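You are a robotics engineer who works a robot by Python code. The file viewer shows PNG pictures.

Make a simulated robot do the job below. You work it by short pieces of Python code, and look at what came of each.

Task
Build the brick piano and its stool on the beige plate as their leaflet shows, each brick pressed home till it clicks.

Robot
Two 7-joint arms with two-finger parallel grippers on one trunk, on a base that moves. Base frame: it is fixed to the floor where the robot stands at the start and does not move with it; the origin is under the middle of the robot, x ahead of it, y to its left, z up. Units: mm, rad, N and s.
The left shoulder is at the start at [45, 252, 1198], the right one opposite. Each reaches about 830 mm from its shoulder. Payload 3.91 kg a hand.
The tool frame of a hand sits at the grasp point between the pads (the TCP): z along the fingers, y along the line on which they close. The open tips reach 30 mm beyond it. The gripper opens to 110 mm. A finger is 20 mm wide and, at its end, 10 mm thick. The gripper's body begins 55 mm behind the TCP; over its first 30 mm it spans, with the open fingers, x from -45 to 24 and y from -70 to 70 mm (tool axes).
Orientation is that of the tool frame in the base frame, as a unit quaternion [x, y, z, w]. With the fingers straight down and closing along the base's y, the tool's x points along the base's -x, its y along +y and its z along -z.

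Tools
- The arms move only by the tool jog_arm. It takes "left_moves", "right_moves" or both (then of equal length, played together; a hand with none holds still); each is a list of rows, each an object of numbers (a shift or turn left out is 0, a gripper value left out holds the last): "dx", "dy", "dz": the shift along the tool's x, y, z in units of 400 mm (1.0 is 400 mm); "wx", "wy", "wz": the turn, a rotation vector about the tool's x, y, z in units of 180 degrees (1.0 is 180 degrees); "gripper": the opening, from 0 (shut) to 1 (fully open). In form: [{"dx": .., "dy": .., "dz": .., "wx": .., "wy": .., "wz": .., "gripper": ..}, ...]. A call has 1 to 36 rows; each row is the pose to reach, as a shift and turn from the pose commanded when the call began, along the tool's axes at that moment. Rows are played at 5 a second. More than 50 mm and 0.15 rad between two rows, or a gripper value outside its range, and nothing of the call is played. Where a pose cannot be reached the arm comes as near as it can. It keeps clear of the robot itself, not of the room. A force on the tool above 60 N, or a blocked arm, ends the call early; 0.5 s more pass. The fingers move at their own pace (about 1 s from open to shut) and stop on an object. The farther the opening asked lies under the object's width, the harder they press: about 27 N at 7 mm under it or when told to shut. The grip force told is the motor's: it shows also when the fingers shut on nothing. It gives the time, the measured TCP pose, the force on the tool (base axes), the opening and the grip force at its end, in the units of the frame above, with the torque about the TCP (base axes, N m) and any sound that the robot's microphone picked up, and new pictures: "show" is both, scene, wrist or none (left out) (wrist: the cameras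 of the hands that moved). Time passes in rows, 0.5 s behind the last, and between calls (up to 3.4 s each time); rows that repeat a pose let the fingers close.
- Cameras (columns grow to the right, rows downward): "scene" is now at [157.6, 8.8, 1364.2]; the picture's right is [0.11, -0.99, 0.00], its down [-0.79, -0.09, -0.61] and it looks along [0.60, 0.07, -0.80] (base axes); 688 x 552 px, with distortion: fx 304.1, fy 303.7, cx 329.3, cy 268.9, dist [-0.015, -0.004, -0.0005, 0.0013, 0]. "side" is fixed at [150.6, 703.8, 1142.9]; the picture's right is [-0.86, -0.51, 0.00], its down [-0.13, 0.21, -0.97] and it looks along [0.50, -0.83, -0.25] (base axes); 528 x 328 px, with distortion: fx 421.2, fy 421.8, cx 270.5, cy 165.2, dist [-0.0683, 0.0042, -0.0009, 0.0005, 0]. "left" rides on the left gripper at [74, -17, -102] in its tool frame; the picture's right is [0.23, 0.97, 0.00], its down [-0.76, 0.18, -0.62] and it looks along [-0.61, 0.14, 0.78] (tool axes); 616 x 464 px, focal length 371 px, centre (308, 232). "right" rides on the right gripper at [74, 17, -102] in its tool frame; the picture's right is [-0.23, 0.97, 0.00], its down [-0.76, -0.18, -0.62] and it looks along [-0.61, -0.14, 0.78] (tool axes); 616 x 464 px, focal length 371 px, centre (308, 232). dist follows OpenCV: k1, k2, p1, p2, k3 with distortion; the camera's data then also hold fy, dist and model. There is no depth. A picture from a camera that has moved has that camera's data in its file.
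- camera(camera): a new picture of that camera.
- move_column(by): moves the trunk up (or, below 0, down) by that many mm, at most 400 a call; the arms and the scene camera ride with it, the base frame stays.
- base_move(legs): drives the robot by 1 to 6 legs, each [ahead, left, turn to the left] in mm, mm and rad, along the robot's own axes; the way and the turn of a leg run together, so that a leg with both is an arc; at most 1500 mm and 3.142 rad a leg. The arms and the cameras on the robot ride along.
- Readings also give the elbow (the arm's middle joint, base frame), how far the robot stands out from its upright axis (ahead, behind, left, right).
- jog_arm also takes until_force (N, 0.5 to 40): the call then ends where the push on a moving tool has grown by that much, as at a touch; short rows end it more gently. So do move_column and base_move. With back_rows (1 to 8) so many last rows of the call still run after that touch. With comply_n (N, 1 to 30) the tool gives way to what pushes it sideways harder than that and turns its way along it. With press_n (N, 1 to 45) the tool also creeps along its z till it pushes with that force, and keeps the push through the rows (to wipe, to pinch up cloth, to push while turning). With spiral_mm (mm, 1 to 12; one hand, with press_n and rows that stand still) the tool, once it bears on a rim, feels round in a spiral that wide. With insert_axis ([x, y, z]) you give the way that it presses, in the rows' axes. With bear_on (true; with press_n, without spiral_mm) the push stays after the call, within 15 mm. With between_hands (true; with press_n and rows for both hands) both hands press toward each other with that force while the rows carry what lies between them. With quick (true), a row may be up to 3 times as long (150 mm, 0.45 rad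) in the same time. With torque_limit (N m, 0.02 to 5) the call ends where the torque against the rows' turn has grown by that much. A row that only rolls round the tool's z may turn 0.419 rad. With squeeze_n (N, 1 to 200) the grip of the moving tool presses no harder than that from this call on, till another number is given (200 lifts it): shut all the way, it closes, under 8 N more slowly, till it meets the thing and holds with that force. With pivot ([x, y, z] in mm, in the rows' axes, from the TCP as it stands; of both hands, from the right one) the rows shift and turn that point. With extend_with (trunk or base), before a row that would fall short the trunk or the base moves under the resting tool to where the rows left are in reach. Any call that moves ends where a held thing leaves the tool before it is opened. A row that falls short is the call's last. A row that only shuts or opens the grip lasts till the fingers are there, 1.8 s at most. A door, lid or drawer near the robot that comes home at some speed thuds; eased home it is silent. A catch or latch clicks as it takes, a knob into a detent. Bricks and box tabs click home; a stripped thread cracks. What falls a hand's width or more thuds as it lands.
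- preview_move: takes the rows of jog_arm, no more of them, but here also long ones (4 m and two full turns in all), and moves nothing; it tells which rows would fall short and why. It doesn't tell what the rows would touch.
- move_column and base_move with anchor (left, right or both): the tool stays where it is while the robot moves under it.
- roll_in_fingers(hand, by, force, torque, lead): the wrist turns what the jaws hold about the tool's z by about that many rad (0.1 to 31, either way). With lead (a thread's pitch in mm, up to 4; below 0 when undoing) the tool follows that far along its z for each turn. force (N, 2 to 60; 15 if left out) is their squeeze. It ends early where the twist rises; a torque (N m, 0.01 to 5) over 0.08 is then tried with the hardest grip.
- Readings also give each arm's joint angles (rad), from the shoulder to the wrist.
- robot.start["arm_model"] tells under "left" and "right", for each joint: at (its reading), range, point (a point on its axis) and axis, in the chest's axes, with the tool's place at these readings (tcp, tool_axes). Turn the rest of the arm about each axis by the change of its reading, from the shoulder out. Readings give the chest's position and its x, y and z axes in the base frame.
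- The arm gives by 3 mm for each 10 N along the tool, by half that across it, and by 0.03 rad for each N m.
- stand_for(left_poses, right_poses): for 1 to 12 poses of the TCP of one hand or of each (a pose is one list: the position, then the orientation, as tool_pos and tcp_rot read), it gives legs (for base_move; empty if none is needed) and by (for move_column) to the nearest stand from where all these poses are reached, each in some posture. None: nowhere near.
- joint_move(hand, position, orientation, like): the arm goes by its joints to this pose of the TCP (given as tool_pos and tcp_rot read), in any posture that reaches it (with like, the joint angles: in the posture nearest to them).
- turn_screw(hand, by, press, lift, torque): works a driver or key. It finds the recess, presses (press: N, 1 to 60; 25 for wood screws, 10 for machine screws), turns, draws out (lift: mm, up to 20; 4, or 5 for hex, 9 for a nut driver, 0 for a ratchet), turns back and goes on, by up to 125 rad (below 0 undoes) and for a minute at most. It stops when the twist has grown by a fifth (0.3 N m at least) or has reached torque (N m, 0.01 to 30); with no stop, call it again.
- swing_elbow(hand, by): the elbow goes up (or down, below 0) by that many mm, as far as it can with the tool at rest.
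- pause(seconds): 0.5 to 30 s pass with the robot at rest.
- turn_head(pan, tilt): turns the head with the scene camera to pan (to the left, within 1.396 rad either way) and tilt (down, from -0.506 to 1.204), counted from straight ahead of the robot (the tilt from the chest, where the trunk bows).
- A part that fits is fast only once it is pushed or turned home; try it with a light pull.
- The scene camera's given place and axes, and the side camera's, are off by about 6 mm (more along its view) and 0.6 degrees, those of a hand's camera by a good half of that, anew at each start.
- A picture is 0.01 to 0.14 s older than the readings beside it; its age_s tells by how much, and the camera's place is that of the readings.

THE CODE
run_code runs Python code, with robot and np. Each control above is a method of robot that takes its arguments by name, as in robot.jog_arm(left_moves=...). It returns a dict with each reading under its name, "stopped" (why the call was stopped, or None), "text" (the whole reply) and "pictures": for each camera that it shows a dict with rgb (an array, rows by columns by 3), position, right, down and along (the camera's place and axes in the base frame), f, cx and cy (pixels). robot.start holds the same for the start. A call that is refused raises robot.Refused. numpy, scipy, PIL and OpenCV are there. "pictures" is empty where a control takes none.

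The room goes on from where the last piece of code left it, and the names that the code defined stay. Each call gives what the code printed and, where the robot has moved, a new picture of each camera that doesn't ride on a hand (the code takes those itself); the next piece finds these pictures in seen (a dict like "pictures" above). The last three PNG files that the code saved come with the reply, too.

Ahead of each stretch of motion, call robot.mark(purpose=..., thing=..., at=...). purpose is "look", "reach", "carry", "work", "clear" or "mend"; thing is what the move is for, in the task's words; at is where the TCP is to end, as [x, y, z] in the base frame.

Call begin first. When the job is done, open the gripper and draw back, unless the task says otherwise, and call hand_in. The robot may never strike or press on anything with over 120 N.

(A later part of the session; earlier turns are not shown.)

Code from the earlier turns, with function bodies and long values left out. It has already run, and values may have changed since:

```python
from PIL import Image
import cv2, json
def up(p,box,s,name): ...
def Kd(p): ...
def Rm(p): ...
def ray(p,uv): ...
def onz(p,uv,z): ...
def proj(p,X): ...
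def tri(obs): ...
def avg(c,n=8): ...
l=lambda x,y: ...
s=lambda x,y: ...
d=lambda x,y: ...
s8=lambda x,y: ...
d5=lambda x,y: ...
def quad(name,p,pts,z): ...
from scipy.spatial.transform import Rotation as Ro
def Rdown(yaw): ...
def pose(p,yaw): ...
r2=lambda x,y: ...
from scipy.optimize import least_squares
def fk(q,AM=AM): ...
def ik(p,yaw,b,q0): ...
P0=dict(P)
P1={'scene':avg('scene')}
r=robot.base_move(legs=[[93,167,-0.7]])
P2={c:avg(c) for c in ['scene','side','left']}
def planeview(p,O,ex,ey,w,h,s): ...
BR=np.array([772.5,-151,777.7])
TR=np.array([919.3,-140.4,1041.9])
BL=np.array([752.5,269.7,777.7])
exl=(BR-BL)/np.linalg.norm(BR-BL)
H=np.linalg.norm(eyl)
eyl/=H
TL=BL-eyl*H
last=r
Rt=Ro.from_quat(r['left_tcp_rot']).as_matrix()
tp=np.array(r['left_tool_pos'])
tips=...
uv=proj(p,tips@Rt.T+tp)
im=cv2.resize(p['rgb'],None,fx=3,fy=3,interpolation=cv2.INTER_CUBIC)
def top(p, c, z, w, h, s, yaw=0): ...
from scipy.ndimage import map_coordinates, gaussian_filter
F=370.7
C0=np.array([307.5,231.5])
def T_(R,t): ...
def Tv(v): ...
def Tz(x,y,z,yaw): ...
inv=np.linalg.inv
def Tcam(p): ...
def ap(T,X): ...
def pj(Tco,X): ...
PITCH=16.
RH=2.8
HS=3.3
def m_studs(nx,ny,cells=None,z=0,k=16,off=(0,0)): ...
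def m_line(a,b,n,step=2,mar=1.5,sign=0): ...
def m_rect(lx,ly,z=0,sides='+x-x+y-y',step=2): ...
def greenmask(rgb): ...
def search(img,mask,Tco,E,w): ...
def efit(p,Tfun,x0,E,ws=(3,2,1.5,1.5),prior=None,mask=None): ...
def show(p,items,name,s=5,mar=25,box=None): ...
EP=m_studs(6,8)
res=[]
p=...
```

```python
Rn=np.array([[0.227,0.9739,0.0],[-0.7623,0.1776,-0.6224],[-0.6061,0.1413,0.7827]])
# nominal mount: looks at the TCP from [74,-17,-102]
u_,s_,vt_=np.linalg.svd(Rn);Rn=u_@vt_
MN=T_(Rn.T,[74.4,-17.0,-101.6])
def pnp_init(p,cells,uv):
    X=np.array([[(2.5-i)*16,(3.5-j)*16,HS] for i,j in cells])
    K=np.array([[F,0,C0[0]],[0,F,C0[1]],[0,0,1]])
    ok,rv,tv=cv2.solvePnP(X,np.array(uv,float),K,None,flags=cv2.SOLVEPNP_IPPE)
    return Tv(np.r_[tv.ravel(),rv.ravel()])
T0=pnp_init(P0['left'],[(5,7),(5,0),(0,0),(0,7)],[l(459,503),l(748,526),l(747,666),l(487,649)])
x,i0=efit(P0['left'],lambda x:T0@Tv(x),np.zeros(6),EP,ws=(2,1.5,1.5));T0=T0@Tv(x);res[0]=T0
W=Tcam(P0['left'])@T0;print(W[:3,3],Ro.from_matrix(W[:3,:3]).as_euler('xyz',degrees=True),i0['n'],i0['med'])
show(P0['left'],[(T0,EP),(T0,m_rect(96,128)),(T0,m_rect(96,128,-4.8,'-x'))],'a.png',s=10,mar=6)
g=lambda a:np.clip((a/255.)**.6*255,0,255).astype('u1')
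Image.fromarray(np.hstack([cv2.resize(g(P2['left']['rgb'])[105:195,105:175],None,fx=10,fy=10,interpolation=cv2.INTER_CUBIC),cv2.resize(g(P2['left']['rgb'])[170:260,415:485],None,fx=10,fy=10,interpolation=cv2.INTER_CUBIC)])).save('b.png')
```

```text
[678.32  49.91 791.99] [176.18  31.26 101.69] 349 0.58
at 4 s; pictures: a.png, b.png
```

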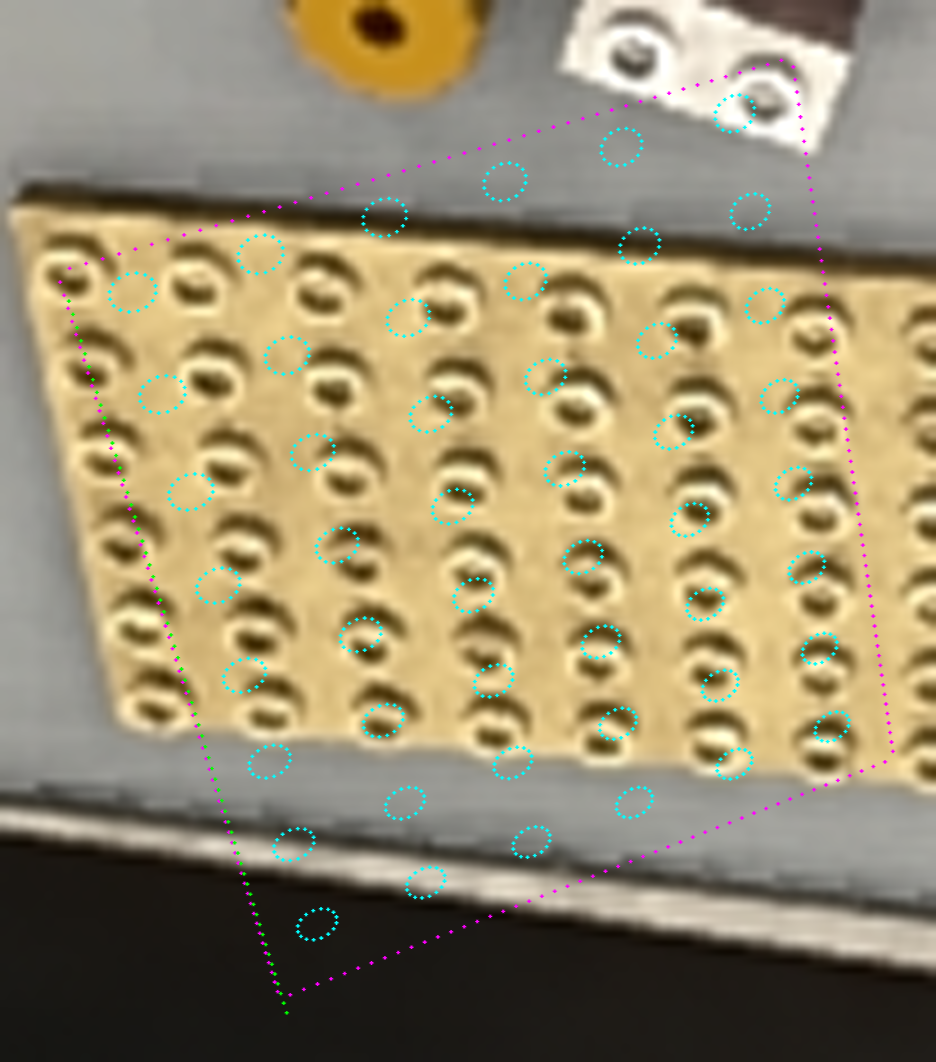

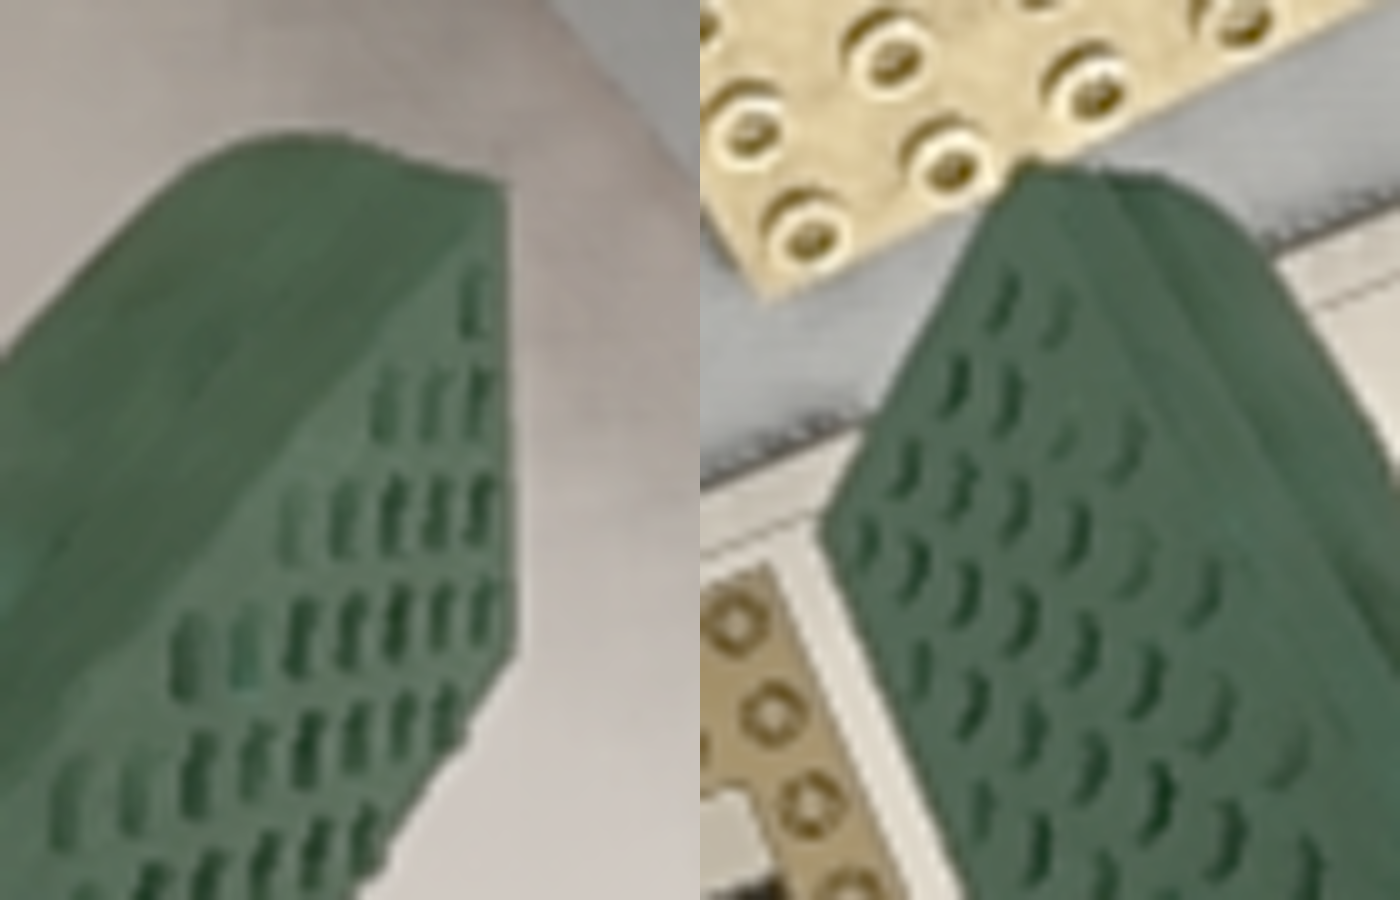

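```python
def pnp(T0,X,uv):
    x=least_squares(lambda x:(pj(T0@Tv(x),X)-uv).ravel(),np.zeros(6),x_scale='jac').x;return T0@Tv(x)
X=np.array([[(2.5-i)*16,(3.5-j)*16,HS] for i,j in [(5,7),(5,0),(0,0),(0,7)]])
T0=pnp(inv(Tcam(P0['left']))@Tz(680,50,790,7),X,np.array([l(459,503),l(748,526),l(747,666),l(487,649)]))
x,i0=efit(P0['left'],lambda x:T0@Tv(x),np.zeros(6),EP,ws=(2,1.5,1.5));T0=T0@Tv(x);res[0]=T0
W=Tcam(P0['left'])@T0;print(W[:3,3],Ro.from_matrix(W[:3,:3]).as_euler('xyz',degrees=True),i0['n'],i0['med'])
show(P0['left'],[(T0,EP),(T0,m_rect(96,128)),(T0,m_rect(96,128,-4.8,'-x'))],'a.png',s=10,mar=6)
_,i1=efit(P2['left'],lambda x:res[1]@Tv(x),np.zeros(6),EP,ws=(1.5,))
TIP=np.array([[155.2,122.7],[156.3,169.7],[446.7,185.0],[426.3,222.2]])
def f(x):
    D_=Tv(x[:6]);Tp=Tz(*x[6:10]);out=[]
    for k,(p,i) in enumerate([(P0['left'],i0),(P2['left'],i1)]):
        n=x[12+6*k:18+6*k]
        out.append(((pj(inv(Tcam(p)@Tv(n)@D_)@Tp,i['X'])-i['q'])*i['nn']).sum(1)/.5);out.append(n/[.5,.5,.5,.002,.002,.002])
    w,zt=x[10:12]
    out.append((pj(inv(MN@D_),[[w,-55.05,zt],[-w,-55.05,zt],[w,55.05,zt],[-w,55.05,zt]])-TIP).ravel()/.4)
    out.append(x[:6]/[3,3,6,.006,.006,.006]);out.append([(w-10)/.5,(zt-30)/.5])
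    return np.concatenate(out)
rr=least_squares(f,np.r_[np.zeros(6),680,50,782,7,10,30,np.zeros(12)],x_scale='jac')
print(rr.x[:3],np.degrees(rr.x[3:6]),rr.x[6:12],rr.x[12:15],rr.x[18:21]);print(rr.fun[-16:])
cov=np.linalg.inv(rr.jac.T@rr.jac);print(np.sqrt(np.diag(cov))[:12])
```

```text
[674.44  50.51 791.8 ] [0.09 0.29 7.2 ] 763 0.35
[ 1.4  -1.66  7.94] [-0.14 -0.08 -0.04] [678.53  51.76 784.84   7.18   9.45  29.93] [-0.15 -0.47  0.24] [ 0.26  0.35 -0.33]
[-0.05  0.38  0.11 -0.1  -0.01 -0.63 -0.1   0.38  0.47 -0.55  1.32 -0.42 -0.24 -0.11 -1.11 -0.14]
[0.31 0.41 0.44 0.   0.   0.   0.48 0.66 0.74 0.12 0.08 0.5 ]
at 4 s; pictures: a.png
```

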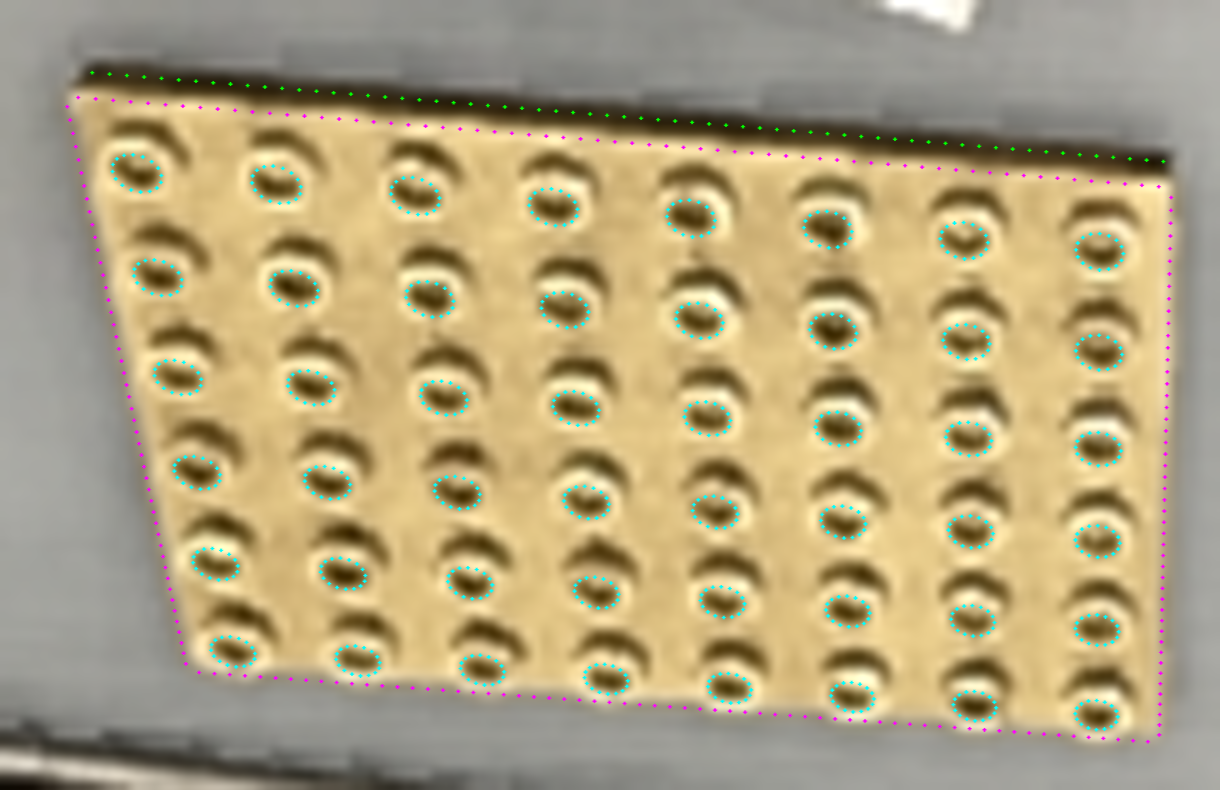

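```python
DM=Tv(rr.x[:6]);PL=rr.x[6:10].copy()
OBS=[(P0['left'],i0),(P2['left'],i1)]
def Tc_(p): return Tcam(p)@DM
def Ttool(p): return Tcam(p)@inv(MN)
def cal(p):
    q=dict(p);T=Tc_(p);q.update(position=T[:3,3],right=T[:3,0],down=T[:3,1],along=T[:3,2],cx=C0[0],cy=C0[1]);return q
A0=cal(P0['left']);A2=cal(P2['left'])
Image.fromarray(top(A2,[620,20],785,460,320,3)).save('a.png')
Image.fromarray(top(A0,[620,60],799,460,320,3)).save('b.png')
```

```text
at 4 s; pictures: a.png, b.png
```

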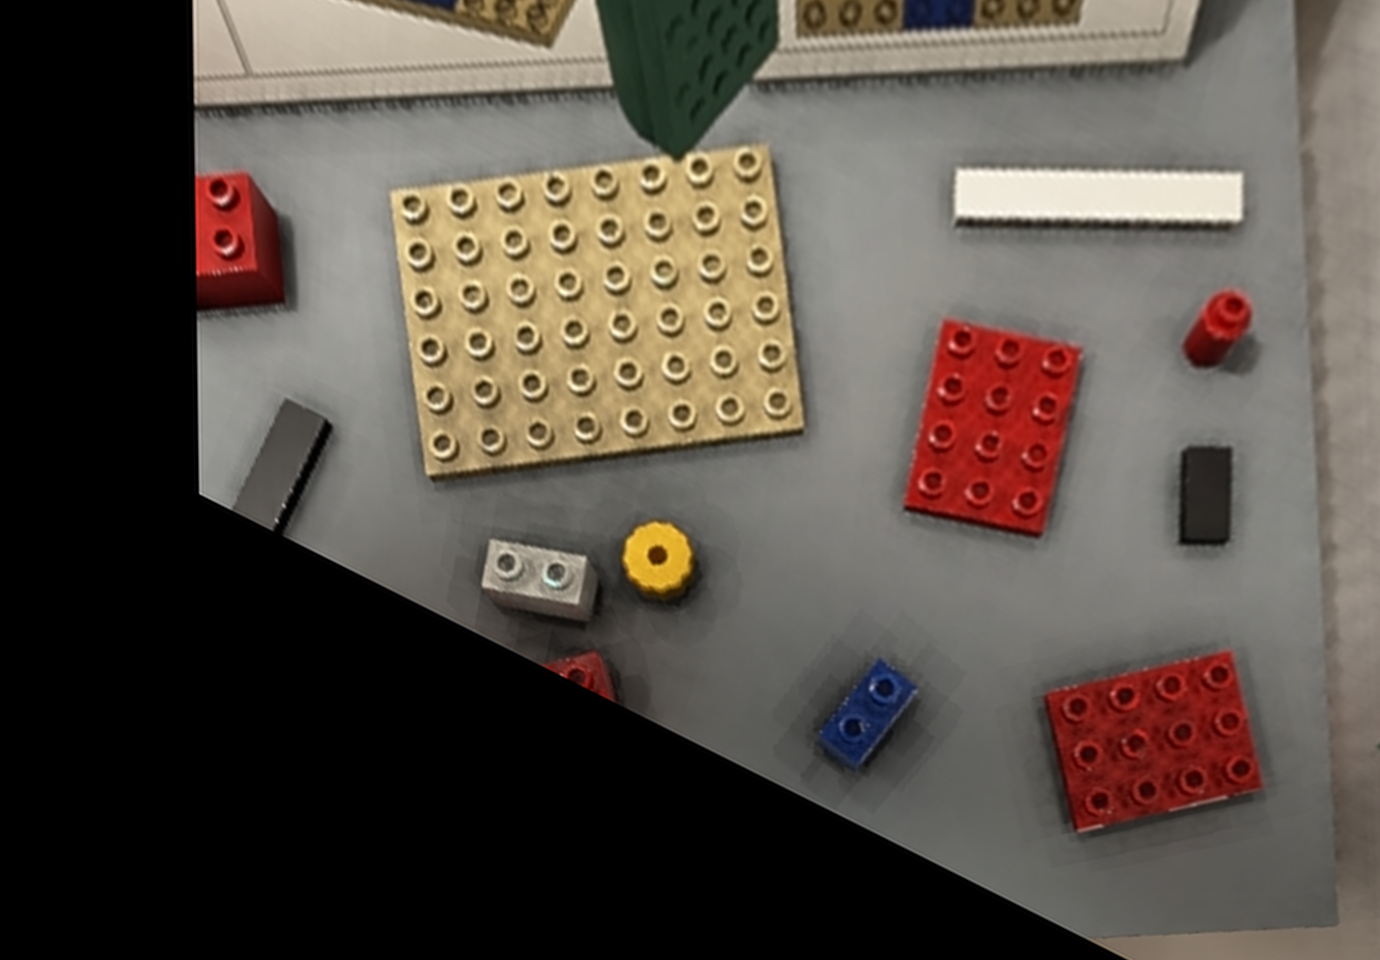

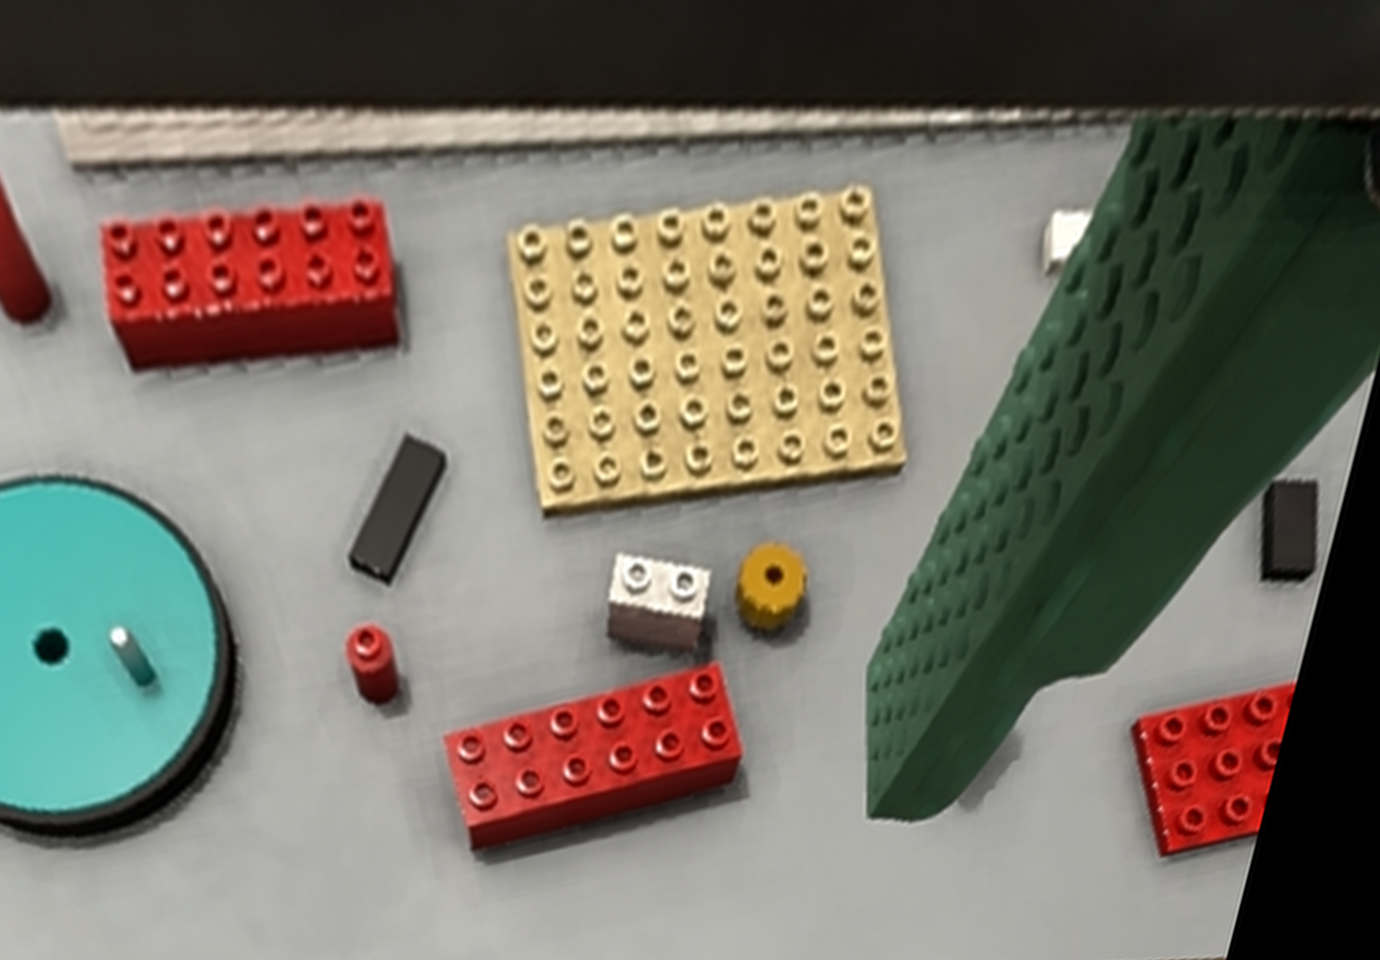

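```python
def model(nx,ny,studs=True,gap=.2):
    E=[m_rect(nx*16-gap,ny*16-gap)]
    if studs:E.append(m_studs(nx,ny))
    return np.vstack(E)
def fitflat(p,E,g,freez=True,ws=(3,2,1.5,1.5),Tc=None,mask=None):
    Tc=inv(Tc_(p) if Tc is None else Tc)
    if freez: x,i=efit(p,lambda x:Tc@Tz(*x),g,E,ws=ws,mask=mask)
    else:
        x,i=efit(p,lambda x:Tc@Tz(x[0],x[1],g[2],x[2]),[g[0],g[1],g[3]],E,ws=ws,mask=mask);x=np.array([x[0],x[1],g[2],x[2]])
    return x,i,Tc@Tz(*x)
def bottom(p,Tco,nx,ny,h0):
    c=inv(Tco)[:3,3];sd=''
    if c[0]>nx*8+15:sd+='+x'
    if c[0]<-nx*8-15:sd+='-x'
    if c[1]>ny*8+15:sd+='+y'
    if c[1]<-ny*8-15:sd+='-y'
    E=m_rect(nx*16-.2,ny*16-.2,0,sd);E[:,9]=1;E[:,6:9]=[0,0,-1]
    x,i=efit(p,lambda x:Tco@Tz(0,0,-x[0],0),[h0],E,ws=(1.5,1.2,1));return x[0].round(2),i['n'],i['med']
a3=lambda u,v:(780-v/3,250-u/3);b3=lambda u,v:(780-v/3,290-u/3)
G={'A':(P0['left'],2,6,[*b3(592,747),799,15],19),'B':(P0['left'],2,6,[*b3(246,261),799,6],19),
 'p1':(P2['left'],4,3,[*a3(994,426),785,-11],5),'p2':(P2['left'],4,3,[*a3(1154,741),785,102.6],5),'w6':(P2['left'],1,6,[*a3(1098,193),785,0],5),
 't2':(P2['left'],1,2,[*a3(1207,494),785,90],5),'t3':(P0['left'],1,3,[625,157,785,65],5),'w2':(P0['left'],1,2,[*b3(660,584),799,-8],19)}
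OBJ={};ims=[]
for k,(p,nx,ny,g_,h) in G.items():
    E=model(nx,ny,k not in('w6','t2','t3'))
    x,i,T=fitflat(p,E,g_,False);x2,i2,T2=fitflat(p,E,x,True,ws=(1.5,1.5))
    print(k,x,i['n'],i['med'],'| free',x2,i2['med'],bottom(p,T2,nx,ny,h));OBJ[k]=x
    ims.append(cv2.resize(show(p,[(T,E)],None,s=6,mar=12),(340,300)))
Image.fromarray(np.vstack([np.hstack(ims[:4]),np.hstack(ims[4:])])).save('a.png')
print(bottom(P0['left'],res[0],6,8,5),bottom(P2['left'],res[1],6,8,5))
```

```text
A [532.35  92.35 799.    14.71] 313 0.23 | free [533.29  92.26 797.34  14.7 ] 0.24 (np.float64(19.47), 40, 0.27)
B [694.12 208.32 799.     5.31] 316 0.54 | free [696.26 208.88 797.     5.35] 0.51 (np.float64(19.14), 56, 0.11)
p1 [638.64 -80.95 785.   -11.77] 291 0.15 | free [639.93 -81.49 782.22 -11.8 ] 0.2 (np.float64(6.3), 23, 0.02)
p2 [ 533.5  -135.15  785.    103.06] 295 0.18 | free [ 533.84 -135.84  782.95  103.06] 0.22 (np.float64(6.53), 22, 0.09)
w6 [ 715.04 -116.08  785.     -0.84] 108 0.12 | free [ 714.74 -115.97  785.42   -0.84] 0.12 (np.float64(5.44), 47, 0.03)
t2 [ 614.7  -151.63  785.     88.89] 44 0.57 | free [ 608.28 -145.41  800.73   88.26] 0.24 (np.float64(0.24), 22, 0.17)
t3 [622.67 159.16 785.    65.43] 53 0.64 | free [593.02 155.12 818.79  64.8 ] 0.05 (np.float64(3.42), 7, 0.32)
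w2 [585.03  70.24 799.   -10.48] 73 0.17 | free [585.59  70.15 798.24 -10.46] 0.16 (np.float64(19.44), 5, 0.2)
(np.float64(7.14), 65, 0.11) (np.float64(6.63), 63, 0.07)
at 4 s; pictures: a.png
```

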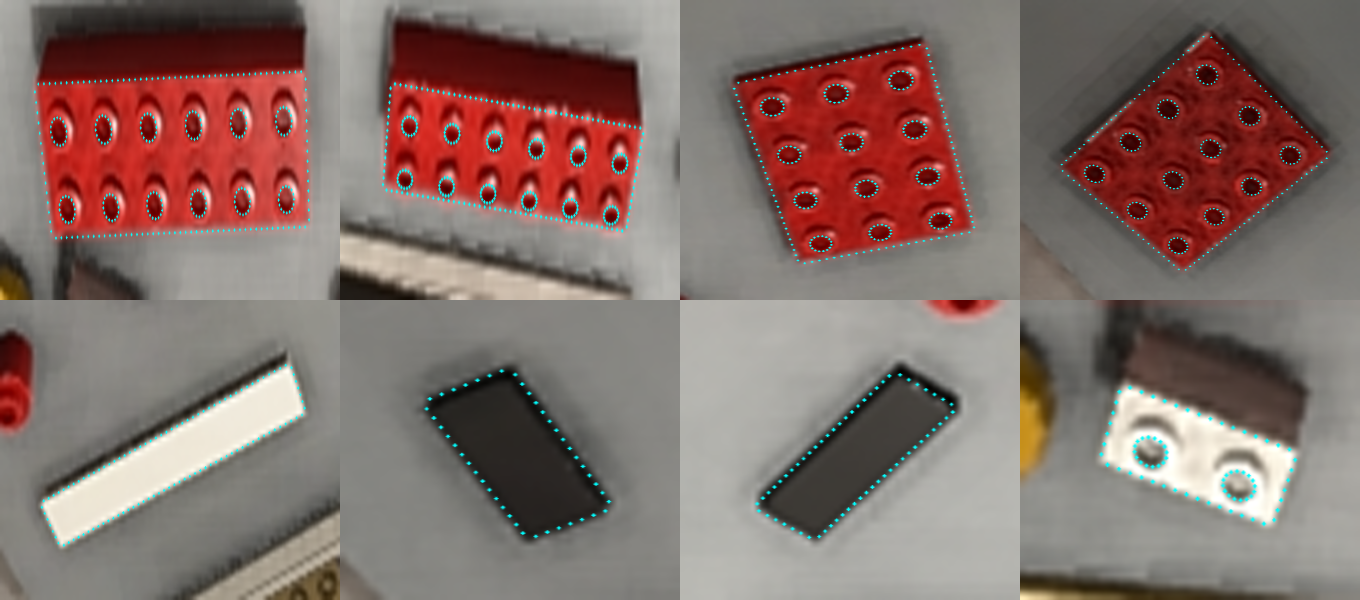

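```python
ZT=778.4
def Tpose(x,y,z,yaw): return T_(Rdown(yaw).as_matrix(),[x,y,z])
def yaw_of(T): return np.degrees(np.arctan2(-T[0,1],T[1,1]))
def tilt_of(T): return np.degrees(T[:2,2])
CMD=Ttool(P2['left']);CMD[:3,3]=(CMD[:3,3]+last['left_tool_pos'])/2
GR=110.
def rows_of(Ts,gs=None):
    out=[]
    for k,T in enumerate(Ts):
        D_=inv(CMD)@T;w=Ro.from_matrix(D_[:3,:3]).as_rotvec()/np.pi;t=D_[:3,3]/400
        row=dict(dx=t[0],dy=t[1],dz=t[2],wx=w[0],wy=w[1],wz=w[2])
        if gs is not None and gs[k] is not None: row['gripper']=np.clip(gs[k]/110,0,1)
        out.append({a:float(b) for a,b in row.items()})
    return out
def curve(Tend,via=(),vmax=42,wmax=.135,rot=(0.05,0.92),nmin=3,blend=.5,T0=None):
    T0=CMD if T0 is None else T0
    W=[T0[:3,3]]+[np.array(v,float) for v in via]+[Tend[:3,3]]
    pts=[W[0]]
    for k in range(1,len(W)-1):
        a,b,c=W[k-1],W[k],W[k+1];la,lc=np.linalg.norm(b-a),np.linalg.norm(c-b)
        ra=min(la*(.75 if k==1 else .5),60);rc=min(lc*(.75 if k==len(W)-2 else .5),60)
        p0=b+(a-b)/la*ra;p2=b+(c-b)/lc*rc
        pts+=list(np.linspace(pts[-1],p0,30)[1:]);pts+=[(1-t)**2*p0+2*t*(1-t)*b+t*t*p2 for t in np.linspace(0,1,30)[1:]]
    pts+=list(np.linspace(pts[-1],W[-1],60)[1:]);pts=np.array(pts)
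    ds=np.linalg.norm(np.diff(pts,axis=0),axis=1);sl=np.r_[0,np.cumsum(ds)];fr=sl/max(sl[-1],1e-9)
    rv=Ro.from_matrix(T0[:3,:3].T@Tend[:3,:3]).as_rotvec()
    u=np.clip((fr-rot[0])/(rot[1]-rot[0]),0,1);u=.5*u+.5*u*u*(3-2*u)
    cost=np.r_[0,np.cumsum(np.hypot(ds/vmax,0)*0+np.maximum(ds/vmax,np.diff(u)*np.linalg.norm(rv)/wmax)+1e-9)]
    n=max(nmin,int(np.ceil(cost[-1]+2.5)))
    v=np.minimum(1,np.minimum((np.arange(n)+1)/2.5,(n-np.arange(n))/3.5));tt=np.cumsum(v)/v.sum()*cost[-1]
    return [T_(T0[:3,:3]@Ro.from_rotvec(rv*np.interp(t,cost,u)).as_matrix(),[np.interp(t,cost,pts[:,j]) for j in range(3)]) for t in tt]
LOG=[]
def play(Ts,gs=None,check=True,**kw):
    global CMD,last,GR
    rows=rows_of(Ts,gs)
    if check:
        pv=robot.preview_move(left_moves=rows)['text']
        if check=='say':print(pv)
        PV.append(pv)
    r=robot.jog_arm(left_moves=rows,**kw);last=r
    if r['stopped'] or 'press_n' in kw:
        CMD=T_(Ts[-1][:3,:3],r['left_tool_pos'])
    else: CMD=Ts[-1].copy()
    if gs is not None and any(g_ is not None for g_ in gs): GR=[g_ for g_ in gs if g_ is not None][-1]
    LOG.append(r['text']);skip=('right_','trunk','robot x','stands','chest','head','left_tcp_rot')
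    print(' | '.join(x for x in r['text'].split('\n') if not x.startswith(skip)))
    return r
PV=[];PICS=[]
def look(n=4):
    p=avg('left',n);p['read']=np.array(last['left_tool_pos']);p['w']=last['left_width'];p['cmd']=CMD.copy();PICS.append(p)
    T=Ttool(p);print('pic',len(PICS)-1,'tool',T[:3,3],'yaw %.2f'%yaw_of(T),'tilt',tilt_of(T),'| cmd',CMD[:3,3],'%.2f'%yaw_of(CMD),tilt_of(CMD));return p
Ts=curve(Tpose(533.1,92.3,851,-75.3),via=[[533,92,920]])
print(len(Ts),robot.preview_move(left_moves=rows_of(Ts))['text'])
robot.mark(purpose="reach",thing="red 2x6 brick",at=[533,92,816])
r=play(Ts,list(np.linspace(110,50,len(Ts)+1)[1:]))
p=look()
x,i,T=fitflat(p,model(2,6),[533.1,92.3,797.6,14.7]);print(x,i['n'],i['med'])
Tt=inv(Tc_(p))@Ttool(p);w=p['w']/2
show(p,[(T,model(2,6)),(inv(Tc_(p))@Tz(*PL),EP),(Tt,np.array([[9.45,w,30],[-9.45,w,30],[9.45,-w,30],[-9.45,-w,30]]))],'a.png',box=[0,0,616,380])
```

```text
9 every row is in reach
time_s: 6.0 | left_tool_pos: [534.4, 92.0, 851.4] | left_contact_force: [1.0, -0.8, -0.2] | left_torque: [0.0, -0.01, 0.02] | left_width: 49.9 | left_grasp_force: 0.1 | left_joint angles: [1.593, 0.988, -1.799, 2.288, 1.101, -1.328, 0.759] | left_elbow: [653.4, 366.0, 1127.0] | left joints allow a turn about the tool's z of: [4.014, -2.269]
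pic 0 tool [532.54  91.76 851.53] yaw -75.27 tilt [ 0.05 -0.  ] | cmd [533.1  92.3 851. ] -75.30 [0. 0.]
[532.36  93.25 800.59  15.28] 140 0.34
at 6 s; pictures: scene, side, a.png
```

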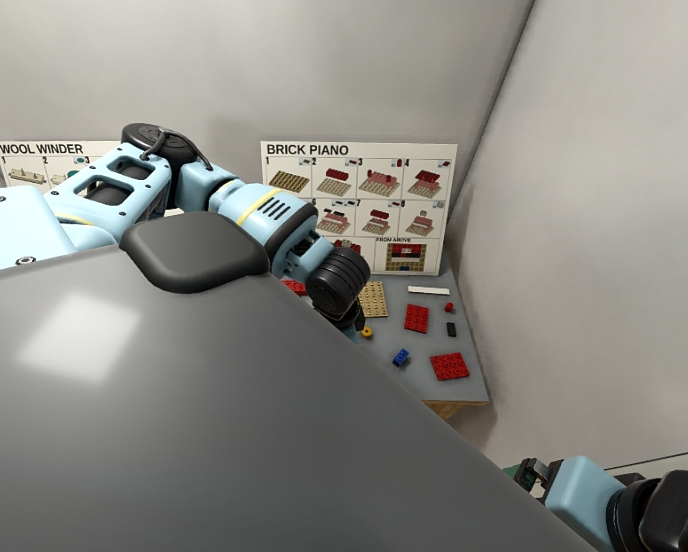

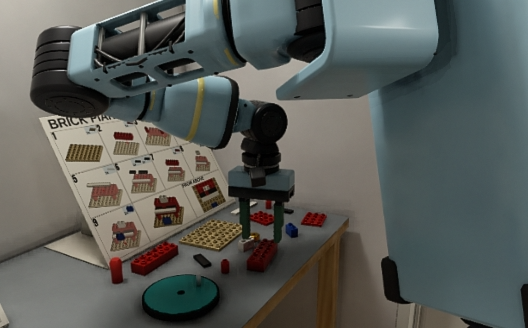

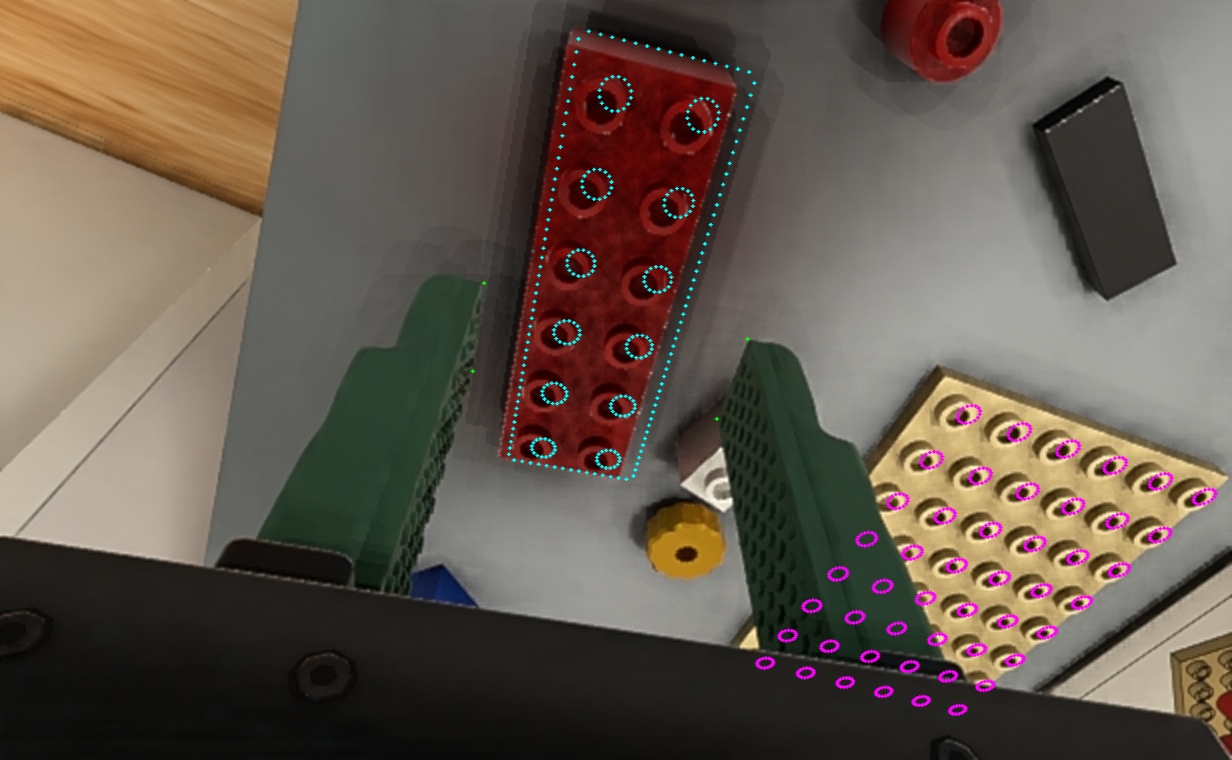

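```python
def score(Gx,Gy,mask,Tco,E):
    u=pj(Tco,E[:,:3]);t=pj(Tco,E[:,:3]+.1*E[:,3:6])-u;n0=pj(Tco,E[:,:3]+.1*E[:,6:9])-u
    n=np.c_[-t[:,1],t[:,0]];n/=np.linalg.norm(n,axis=1,keepdims=True);n*=np.where((n*n0).sum(1)<0,-1,1)[:,None]
    ui=np.clip(u.round().astype(int),0,[615,463]);ok=~mask[ui[:,1],ui[:,0]]&(np.abs(u-ui)<.6).all(1)
    G=Gx[ui[:,1],ui[:,0]]*n[:,:1]+Gy[ui[:,1],ui[:,0]]*n[:,1:]
    g=np.where(E[:,9]==0,np.linalg.norm(G,axis=1),E[:,9]*G.sum(1)/1.7)
    return (np.tanh(g/6)*ok).sum()
def coarse(p,Tco,E,rng=4,st=.5,mask=None):
    f=p['rgb'].astype(float);Gx=gaussian_filter(f,(1,1,0),order=(0,1,0));Gy=gaussian_filter(f,(1,1,0),order=(1,0,0))
    if mask is None: mask=greenmask(p['rgb'])
    a=np.arange(-rng,rng+.01,st);best=max((score(Gx,Gy,mask,Tco@T_(np.eye(3),[x,y,0]),E),x,y) for x in a for y in a)
    return Tco@T_(np.eye(3),[best[1],best[2],0])
def fit(p,Tco,E,dof='xyzt',rng=4,mask=None,ws=(2.5,2,1.5,1.5),sig=None):
    if mask is None: mask=greenmask(p['rgb'])
    if rng: Tco=coarse(p,Tco,E,rng,mask=mask)
    idx=['xyzabt'.index(c) for c in dof]
    def Tf(x): v=np.zeros(6);v[idx]=x;return Tco@Tv(v)
    pr=None if sig is None else (lambda x:x/np.array(sig))
    x,i=efit(p,Tf,np.zeros(len(idx)),E,ws=ws,mask=mask,prior=pr);return Tf(x),i
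def desc(T): 
    e=Ro.from_matrix(T[:3,:3]).as_euler('xyz',degrees=True);return '%s rpy %s'%(T[:3,3].round(2),e.round(2))
FL=Tpose(0,0,0,0)
def inhand(Tco): return FL@MN@DM@Tco   # object in the upright hand frame (x away from the camera, y closing line, z up, origin TCP)
TA,i=fit(p,inv(Tc_(p))@Tz(533.1,92.3,797.6,14.7),model(2,6));print('A',desc(Tc_(p)@TA),i['n'],i['med'],'hand',desc(inhand(TA)))
TP,i2=fit(p,inv(Tc_(p))@Tz(*PL),EP,'xyzabt');print('plate',desc(Tc_(p)@TP),i2['n'],i2['med'])
OBS.append((p,i2))
show(p,[(TA,model(2,6)),(TP,EP)],'a.png',box=[200,0,616,380])
def fkbase(r):
    x,R,_=fk(np.array(r['left_joint angles']));Rc=np.array(r['chest axes']).T;return Rc@x+r['chest position']
print(fkbase(last),last['chest position'],last['robot x, y, heading'])
```

```text
A [530.97  89.51 797.97] rpy [-0.    0.   14.76] 300 0.33 hand [  1.76  -2.14 -53.56] rpy [ 0.01  0.05 90.04]
plate [676.49  49.9  785.42] rpy [-0.09 -0.12  7.29] 437 0.14
[533.95  92.42 851.59] [159.5, 106.2, 1207.1] [138.6, 121.2, -0.701]
at 6 s; pictures: a.png
```

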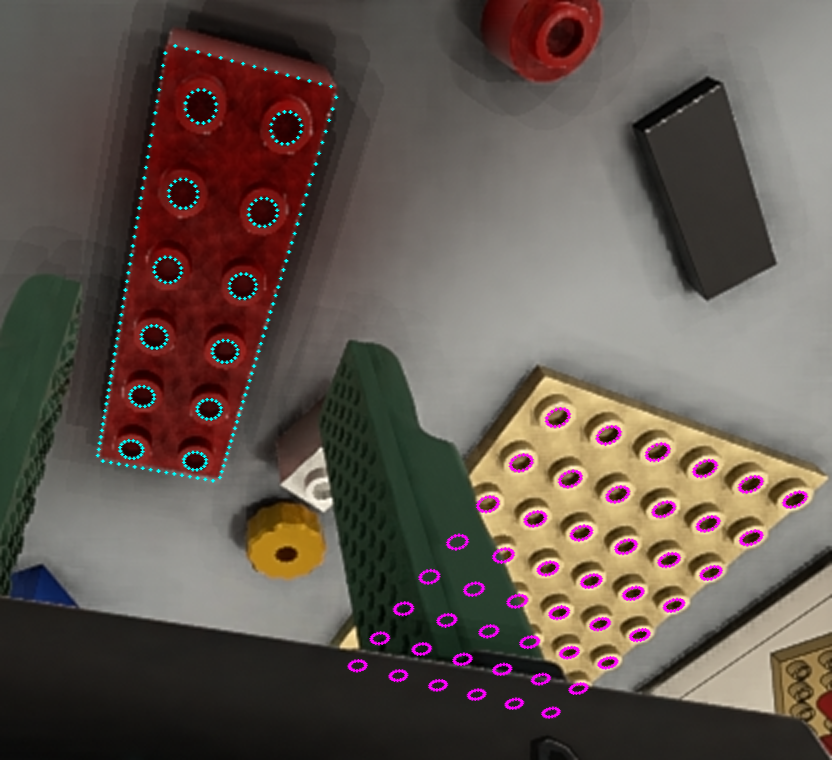

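```python
def rel(dx=0,dy=0,dz=0,dyaw=0,T=None): return (CMD if T is None else T)@inv(FL)@Tz(dx,dy,dz,dyaw)@FL
def descend(dx,dy,dz,dyaw,fr=(.18,.48,.76,.93,1),lat=(.5,.9,1,1,1)):
    return [rel(dx*b,dy*b,dz*a,dyaw*b) for a,b in zip(fr,lat)]
def grasp(dx,dy,dz,dyaw,w,**kw):
    Ts=descend(dx,dy,dz,dyaw);n=len(Ts);Ts+=[Ts[-1]]*2
    return play(Ts,[None]*(n+1)+[max(w-9,0)],**kw)
def cell(r0,r1,c0,c1): return np.array([(2.5-(r0+r1)/2)*16,(3.5-(c0+c1)/2)*16])
def onplate(xy,z=0): return ap(Tz(*PL),[xy[0],xy[1],z])
robot.mark(purpose="reach",thing="red 2x6 brick",at=[531,90,817])
r=grasp(1.76,-2.14,-34.5,0,31.8)
p=look()
TA,i=fit(p,inv(FL@MN@DM)@Tz(0,0,-19,90),model(2,6),'xyzabt',rng=2);print(desc(inhand(TA)),i['n'],i['med'])
show(p,[(TA,model(2,6))],'a.png',box=[100,0,516,380])
```

```text
time_s: 7.8 | left_tool_pos: [533.7, 89.3, 816.6] | left_contact_force: [0.1, -0.4, 0.6] | left_mean force: [0.09, 0.14, 0.07] | left_torque: [0.03, -0.02, -0.05] | left_width: 31.0 | left_grasp_force: 21.6 | left_joint angles: [1.552, 0.948, -1.85, 2.218, 1.033, -1.265, 0.768] | left_elbow: [653.9, 352.8, 1113.2] | left joints allow a turn about the tool's z of: [4.014, -2.443]
pic 1 tool [533.66  88.07 818.1 ] yaw -75.33 tilt [-0.01 -0.09] | cmd [531.48  90.05 816.5 ] -75.30 [0. 0.]
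[ -1.57  -0.01 -18.46] rpy [-0.08  1.47 89.82] 280 0.44
at 8 s; pictures: scene, side, a.png
```

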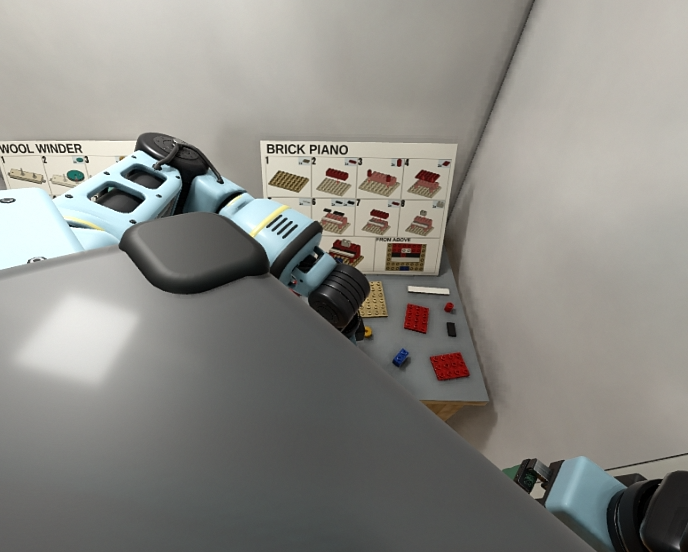

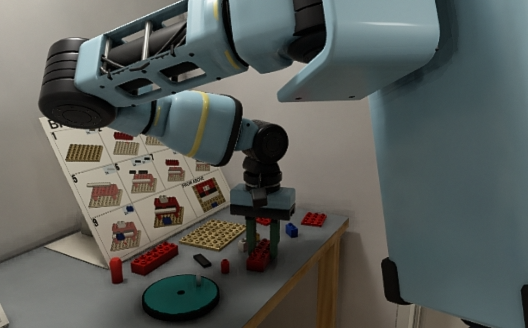

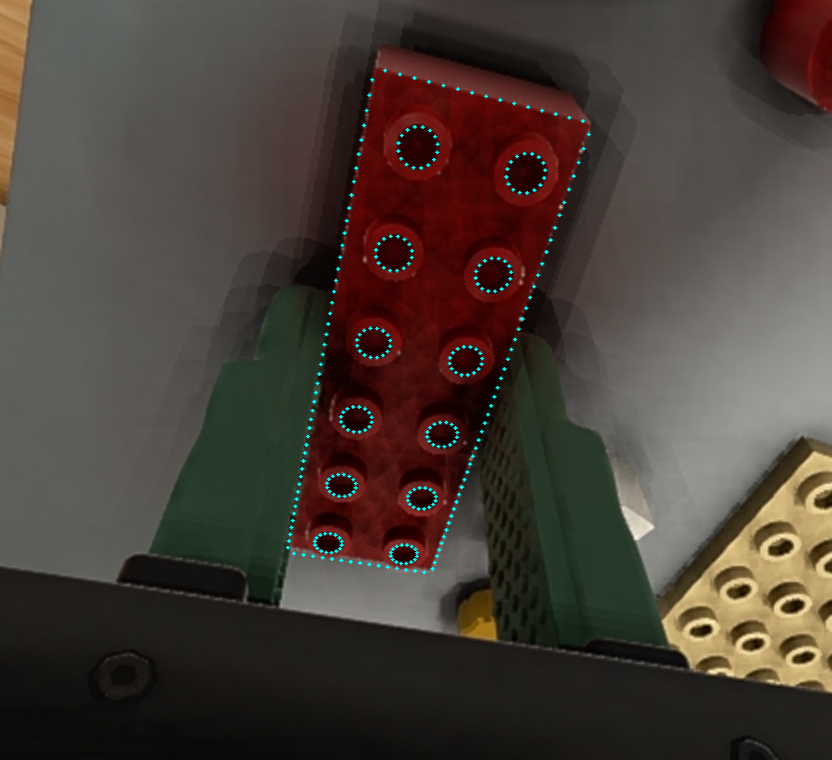

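```python
def Emod(x):
    global RH,HS
    RH,HS=x[6],x[7];return np.vstack([m_rect(32-x[8],96-x[8]),m_studs(2,6)])
x,i=efit(p,lambda x:TA@Tv(x[:6]),np.r_[np.zeros(6),2.9,3.3,.2],Emod,ws=(2,1.5,1.5));print(x,i['med'],desc(inhand(TA@Tv(x[:6]))))
RH,HS=2.8,3.3
tg=onplate(cell(0,1,1,6));print(tg)
Tend=rel(1.5,0,0,0,Tpose(tg[0],tg[1],784.8+10+19.2+18.5,7.2-90))
robot.mark(purpose="carry",thing="red 2x6 brick",at=[tg[0],tg[1],823])
Ts=curve(Tend,via=[CMD[:3,3]*[1,1,0]+[0,0,868],[Tend[0,3],Tend[1,3],868]],vmax=36)
r=play(Ts);print(PV[-1])
p=look()
TA,i=fit(p,TA,model(2,6),'xyzabt',rng=1);print(desc(inhand(TA)),i['n'],i['med'])
show(p,[(TA,model(2,6)),(inv(Tc_(p))@Tz(*PL),EP)],'a.png',box=[0,0,616,380])
```

```text
[ 0.03  0.22 -0.47  0.01 -0.01  0.    2.98  4.16  0.54] 0.28 [ -1.78   0.01 -18.92] rpy [ 0.3   0.65 89.89]
[710.28  55.76 784.84]
time_s: 10.2 | left_tool_pos: [712.7, 53.2, 832.5] | left_contact_force: [-0.2, 0.6, -0.6] | left_torque: [0.0, 0.01, -0.02] | left_width: 30.6 | left_grasp_force: 27.1 | left_joint angles: [1.674, 0.913, -1.765, 1.663, 1.37, -1.206, 0.056] | left_elbow: [661.6, 338.2, 1139.5] | left joints allow a turn about the tool's z of: [2.967, -2.967]
every row is in reach
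pic 2 tool [710.74  53.17 834.62] yaw -82.64 tilt [0.31 0.1 ] | cmd [710.47  54.27 832.5 ] -82.80 [0. 0.]
[ -1.32   0.03 -18.98] rpy [-0.66  2.66 89.53] 252 0.49
at 10 s; pictures: scene, side, a.png
```

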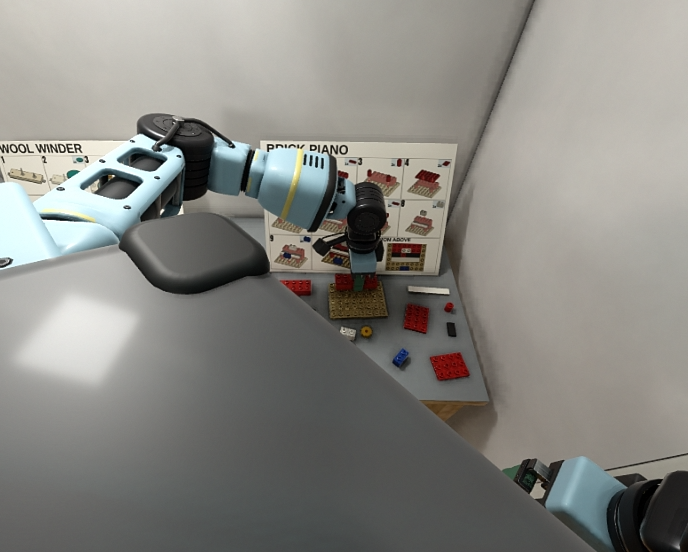

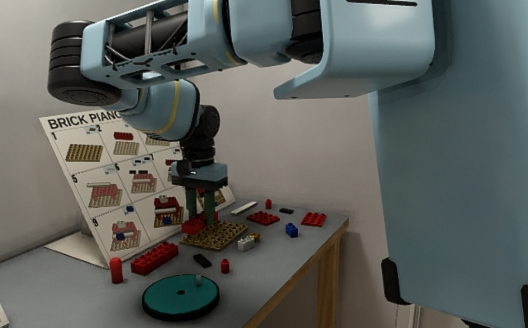

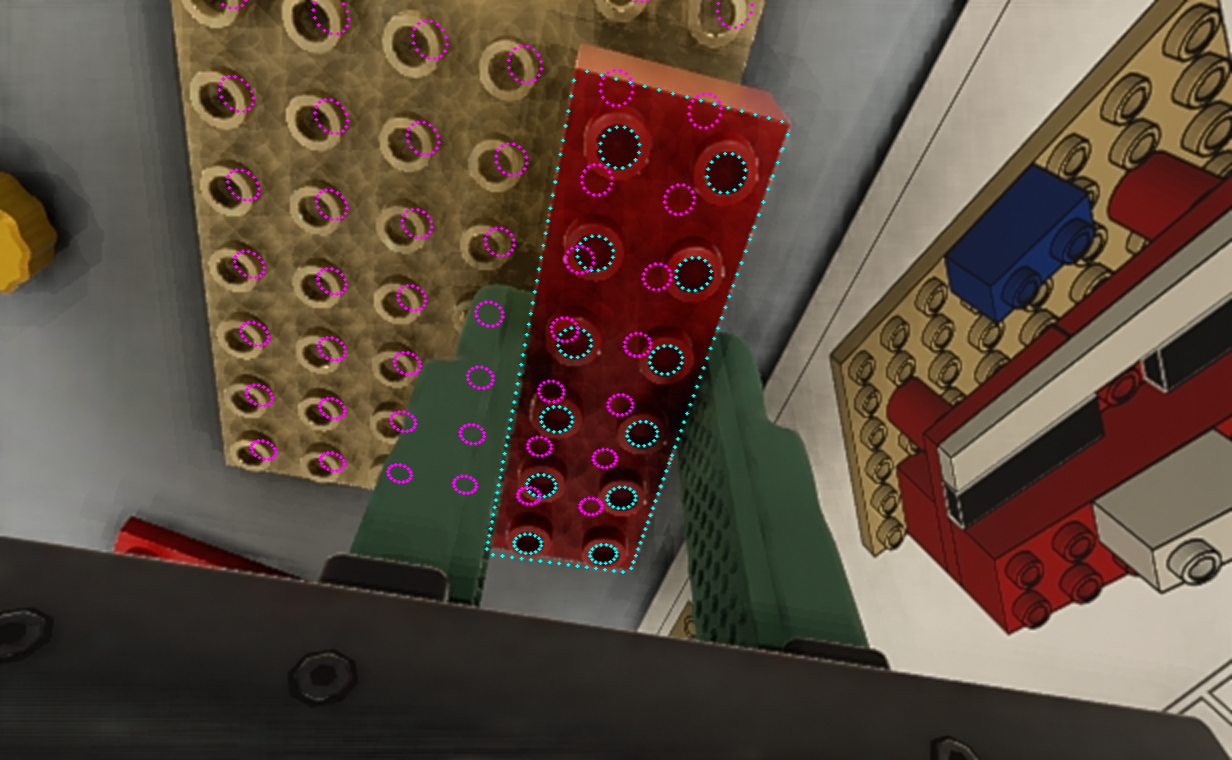

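```python
def boxmask(Tco,nx,ny,h,top_=5,dil=5):
    X=np.array([[a*nx*8,b*ny*8,c] for a in(-1,1) for b in(-1,1) for c in(top_,-h)]);m=np.zeros((464,616),'u1')
    cv2.fillConvexPoly(m,cv2.convexHull(pj(Tco,X).round().astype('i4')),1);return cv2.dilate(m,np.ones((dil,dil)))>0
def m_ring(nx,ny,R,z,sign,cells=None,k=16,off=(0,0)):
    E=[]
    for i in range(nx):
        for j in range(ny):
            if cells is not None and (i,j) not in cells: continue
            c=np.array([((nx-1)/2-i)*PITCH+off[0],((ny-1)/2-j)*PITCH+off[1],z])
            a=np.arange(k)*2*np.pi/k;n=np.c_[np.cos(a),np.sin(a),0*a];E.append(np.c_[c+R*n,-n[:,1],n[:,0],0*a,n,0*a+sign])
    return np.vstack(E)
mk=greenmask(p['rgb'])|boxmask(TA,2,6,19.2)
TP,i=fit(p,inv(Tc_(p))@Tz(*PL),EP,'xyzabt',mask=mk);print(desc(Tc_(p)@TP),i['n'],i['med'])
def Em(x): return np.vstack([m_ring(6,8,x[6],3.3,1),m_ring(6,8,x[7],3.3,-1),m_rect(96-x[9],128-x[9],3.3-x[8],step=1)])
x,i=efit(p,lambda x:TP@Tv(x[:6]),np.r_[np.zeros(6),3,4.7,4.2,.2],Em,ws=(2.5,1.5,1.5),mask=mk);print(x,i['n'],i['med'])
show(p,[(TP@Tv(x[:6]),Em(x))],'a.png',box=[70,0,400,260])
up(p,(80,0,300,180),6,'b.png')
for q,T0 in [(PICS[0],None),(P0['left'],res[0]),(P2['left'],res[1])]:
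    if T0 is None: T0,_=fit(q,inv(Tc_(q))@Tz(*PL),EP,'xyzabt')
    x,i=efit(q,lambda x:T0@Tv(x[:6]),np.r_[np.zeros(6),3,4.7,4.2,.2],Em,ws=(1.2,1,1));print(x,i['n'],i['med'])
```

```text
[676.06  50.08 786.43] rpy [ 0.13 -0.08  7.23] 363 0.36
[-0.05 -0.09 -0.21 -0.   -0.    0.    2.95  4.65  4.07  0.41] 864 0.14
[ 0.03  0.01 -0.07  0.   -0.    0.    2.74  4.6   4.19  0.42] 1097 0.13
[-0.26  0.07  0.32 -0.   -0.   -0.    2.27  5.12  4.82  0.16] 1843 0.15
[ 0.03  0.    0.01 -0.   -0.   -0.    2.71  4.7   4.45  0.13] 1923 0.09
at 10 s; pictures: a.png, b.png
```

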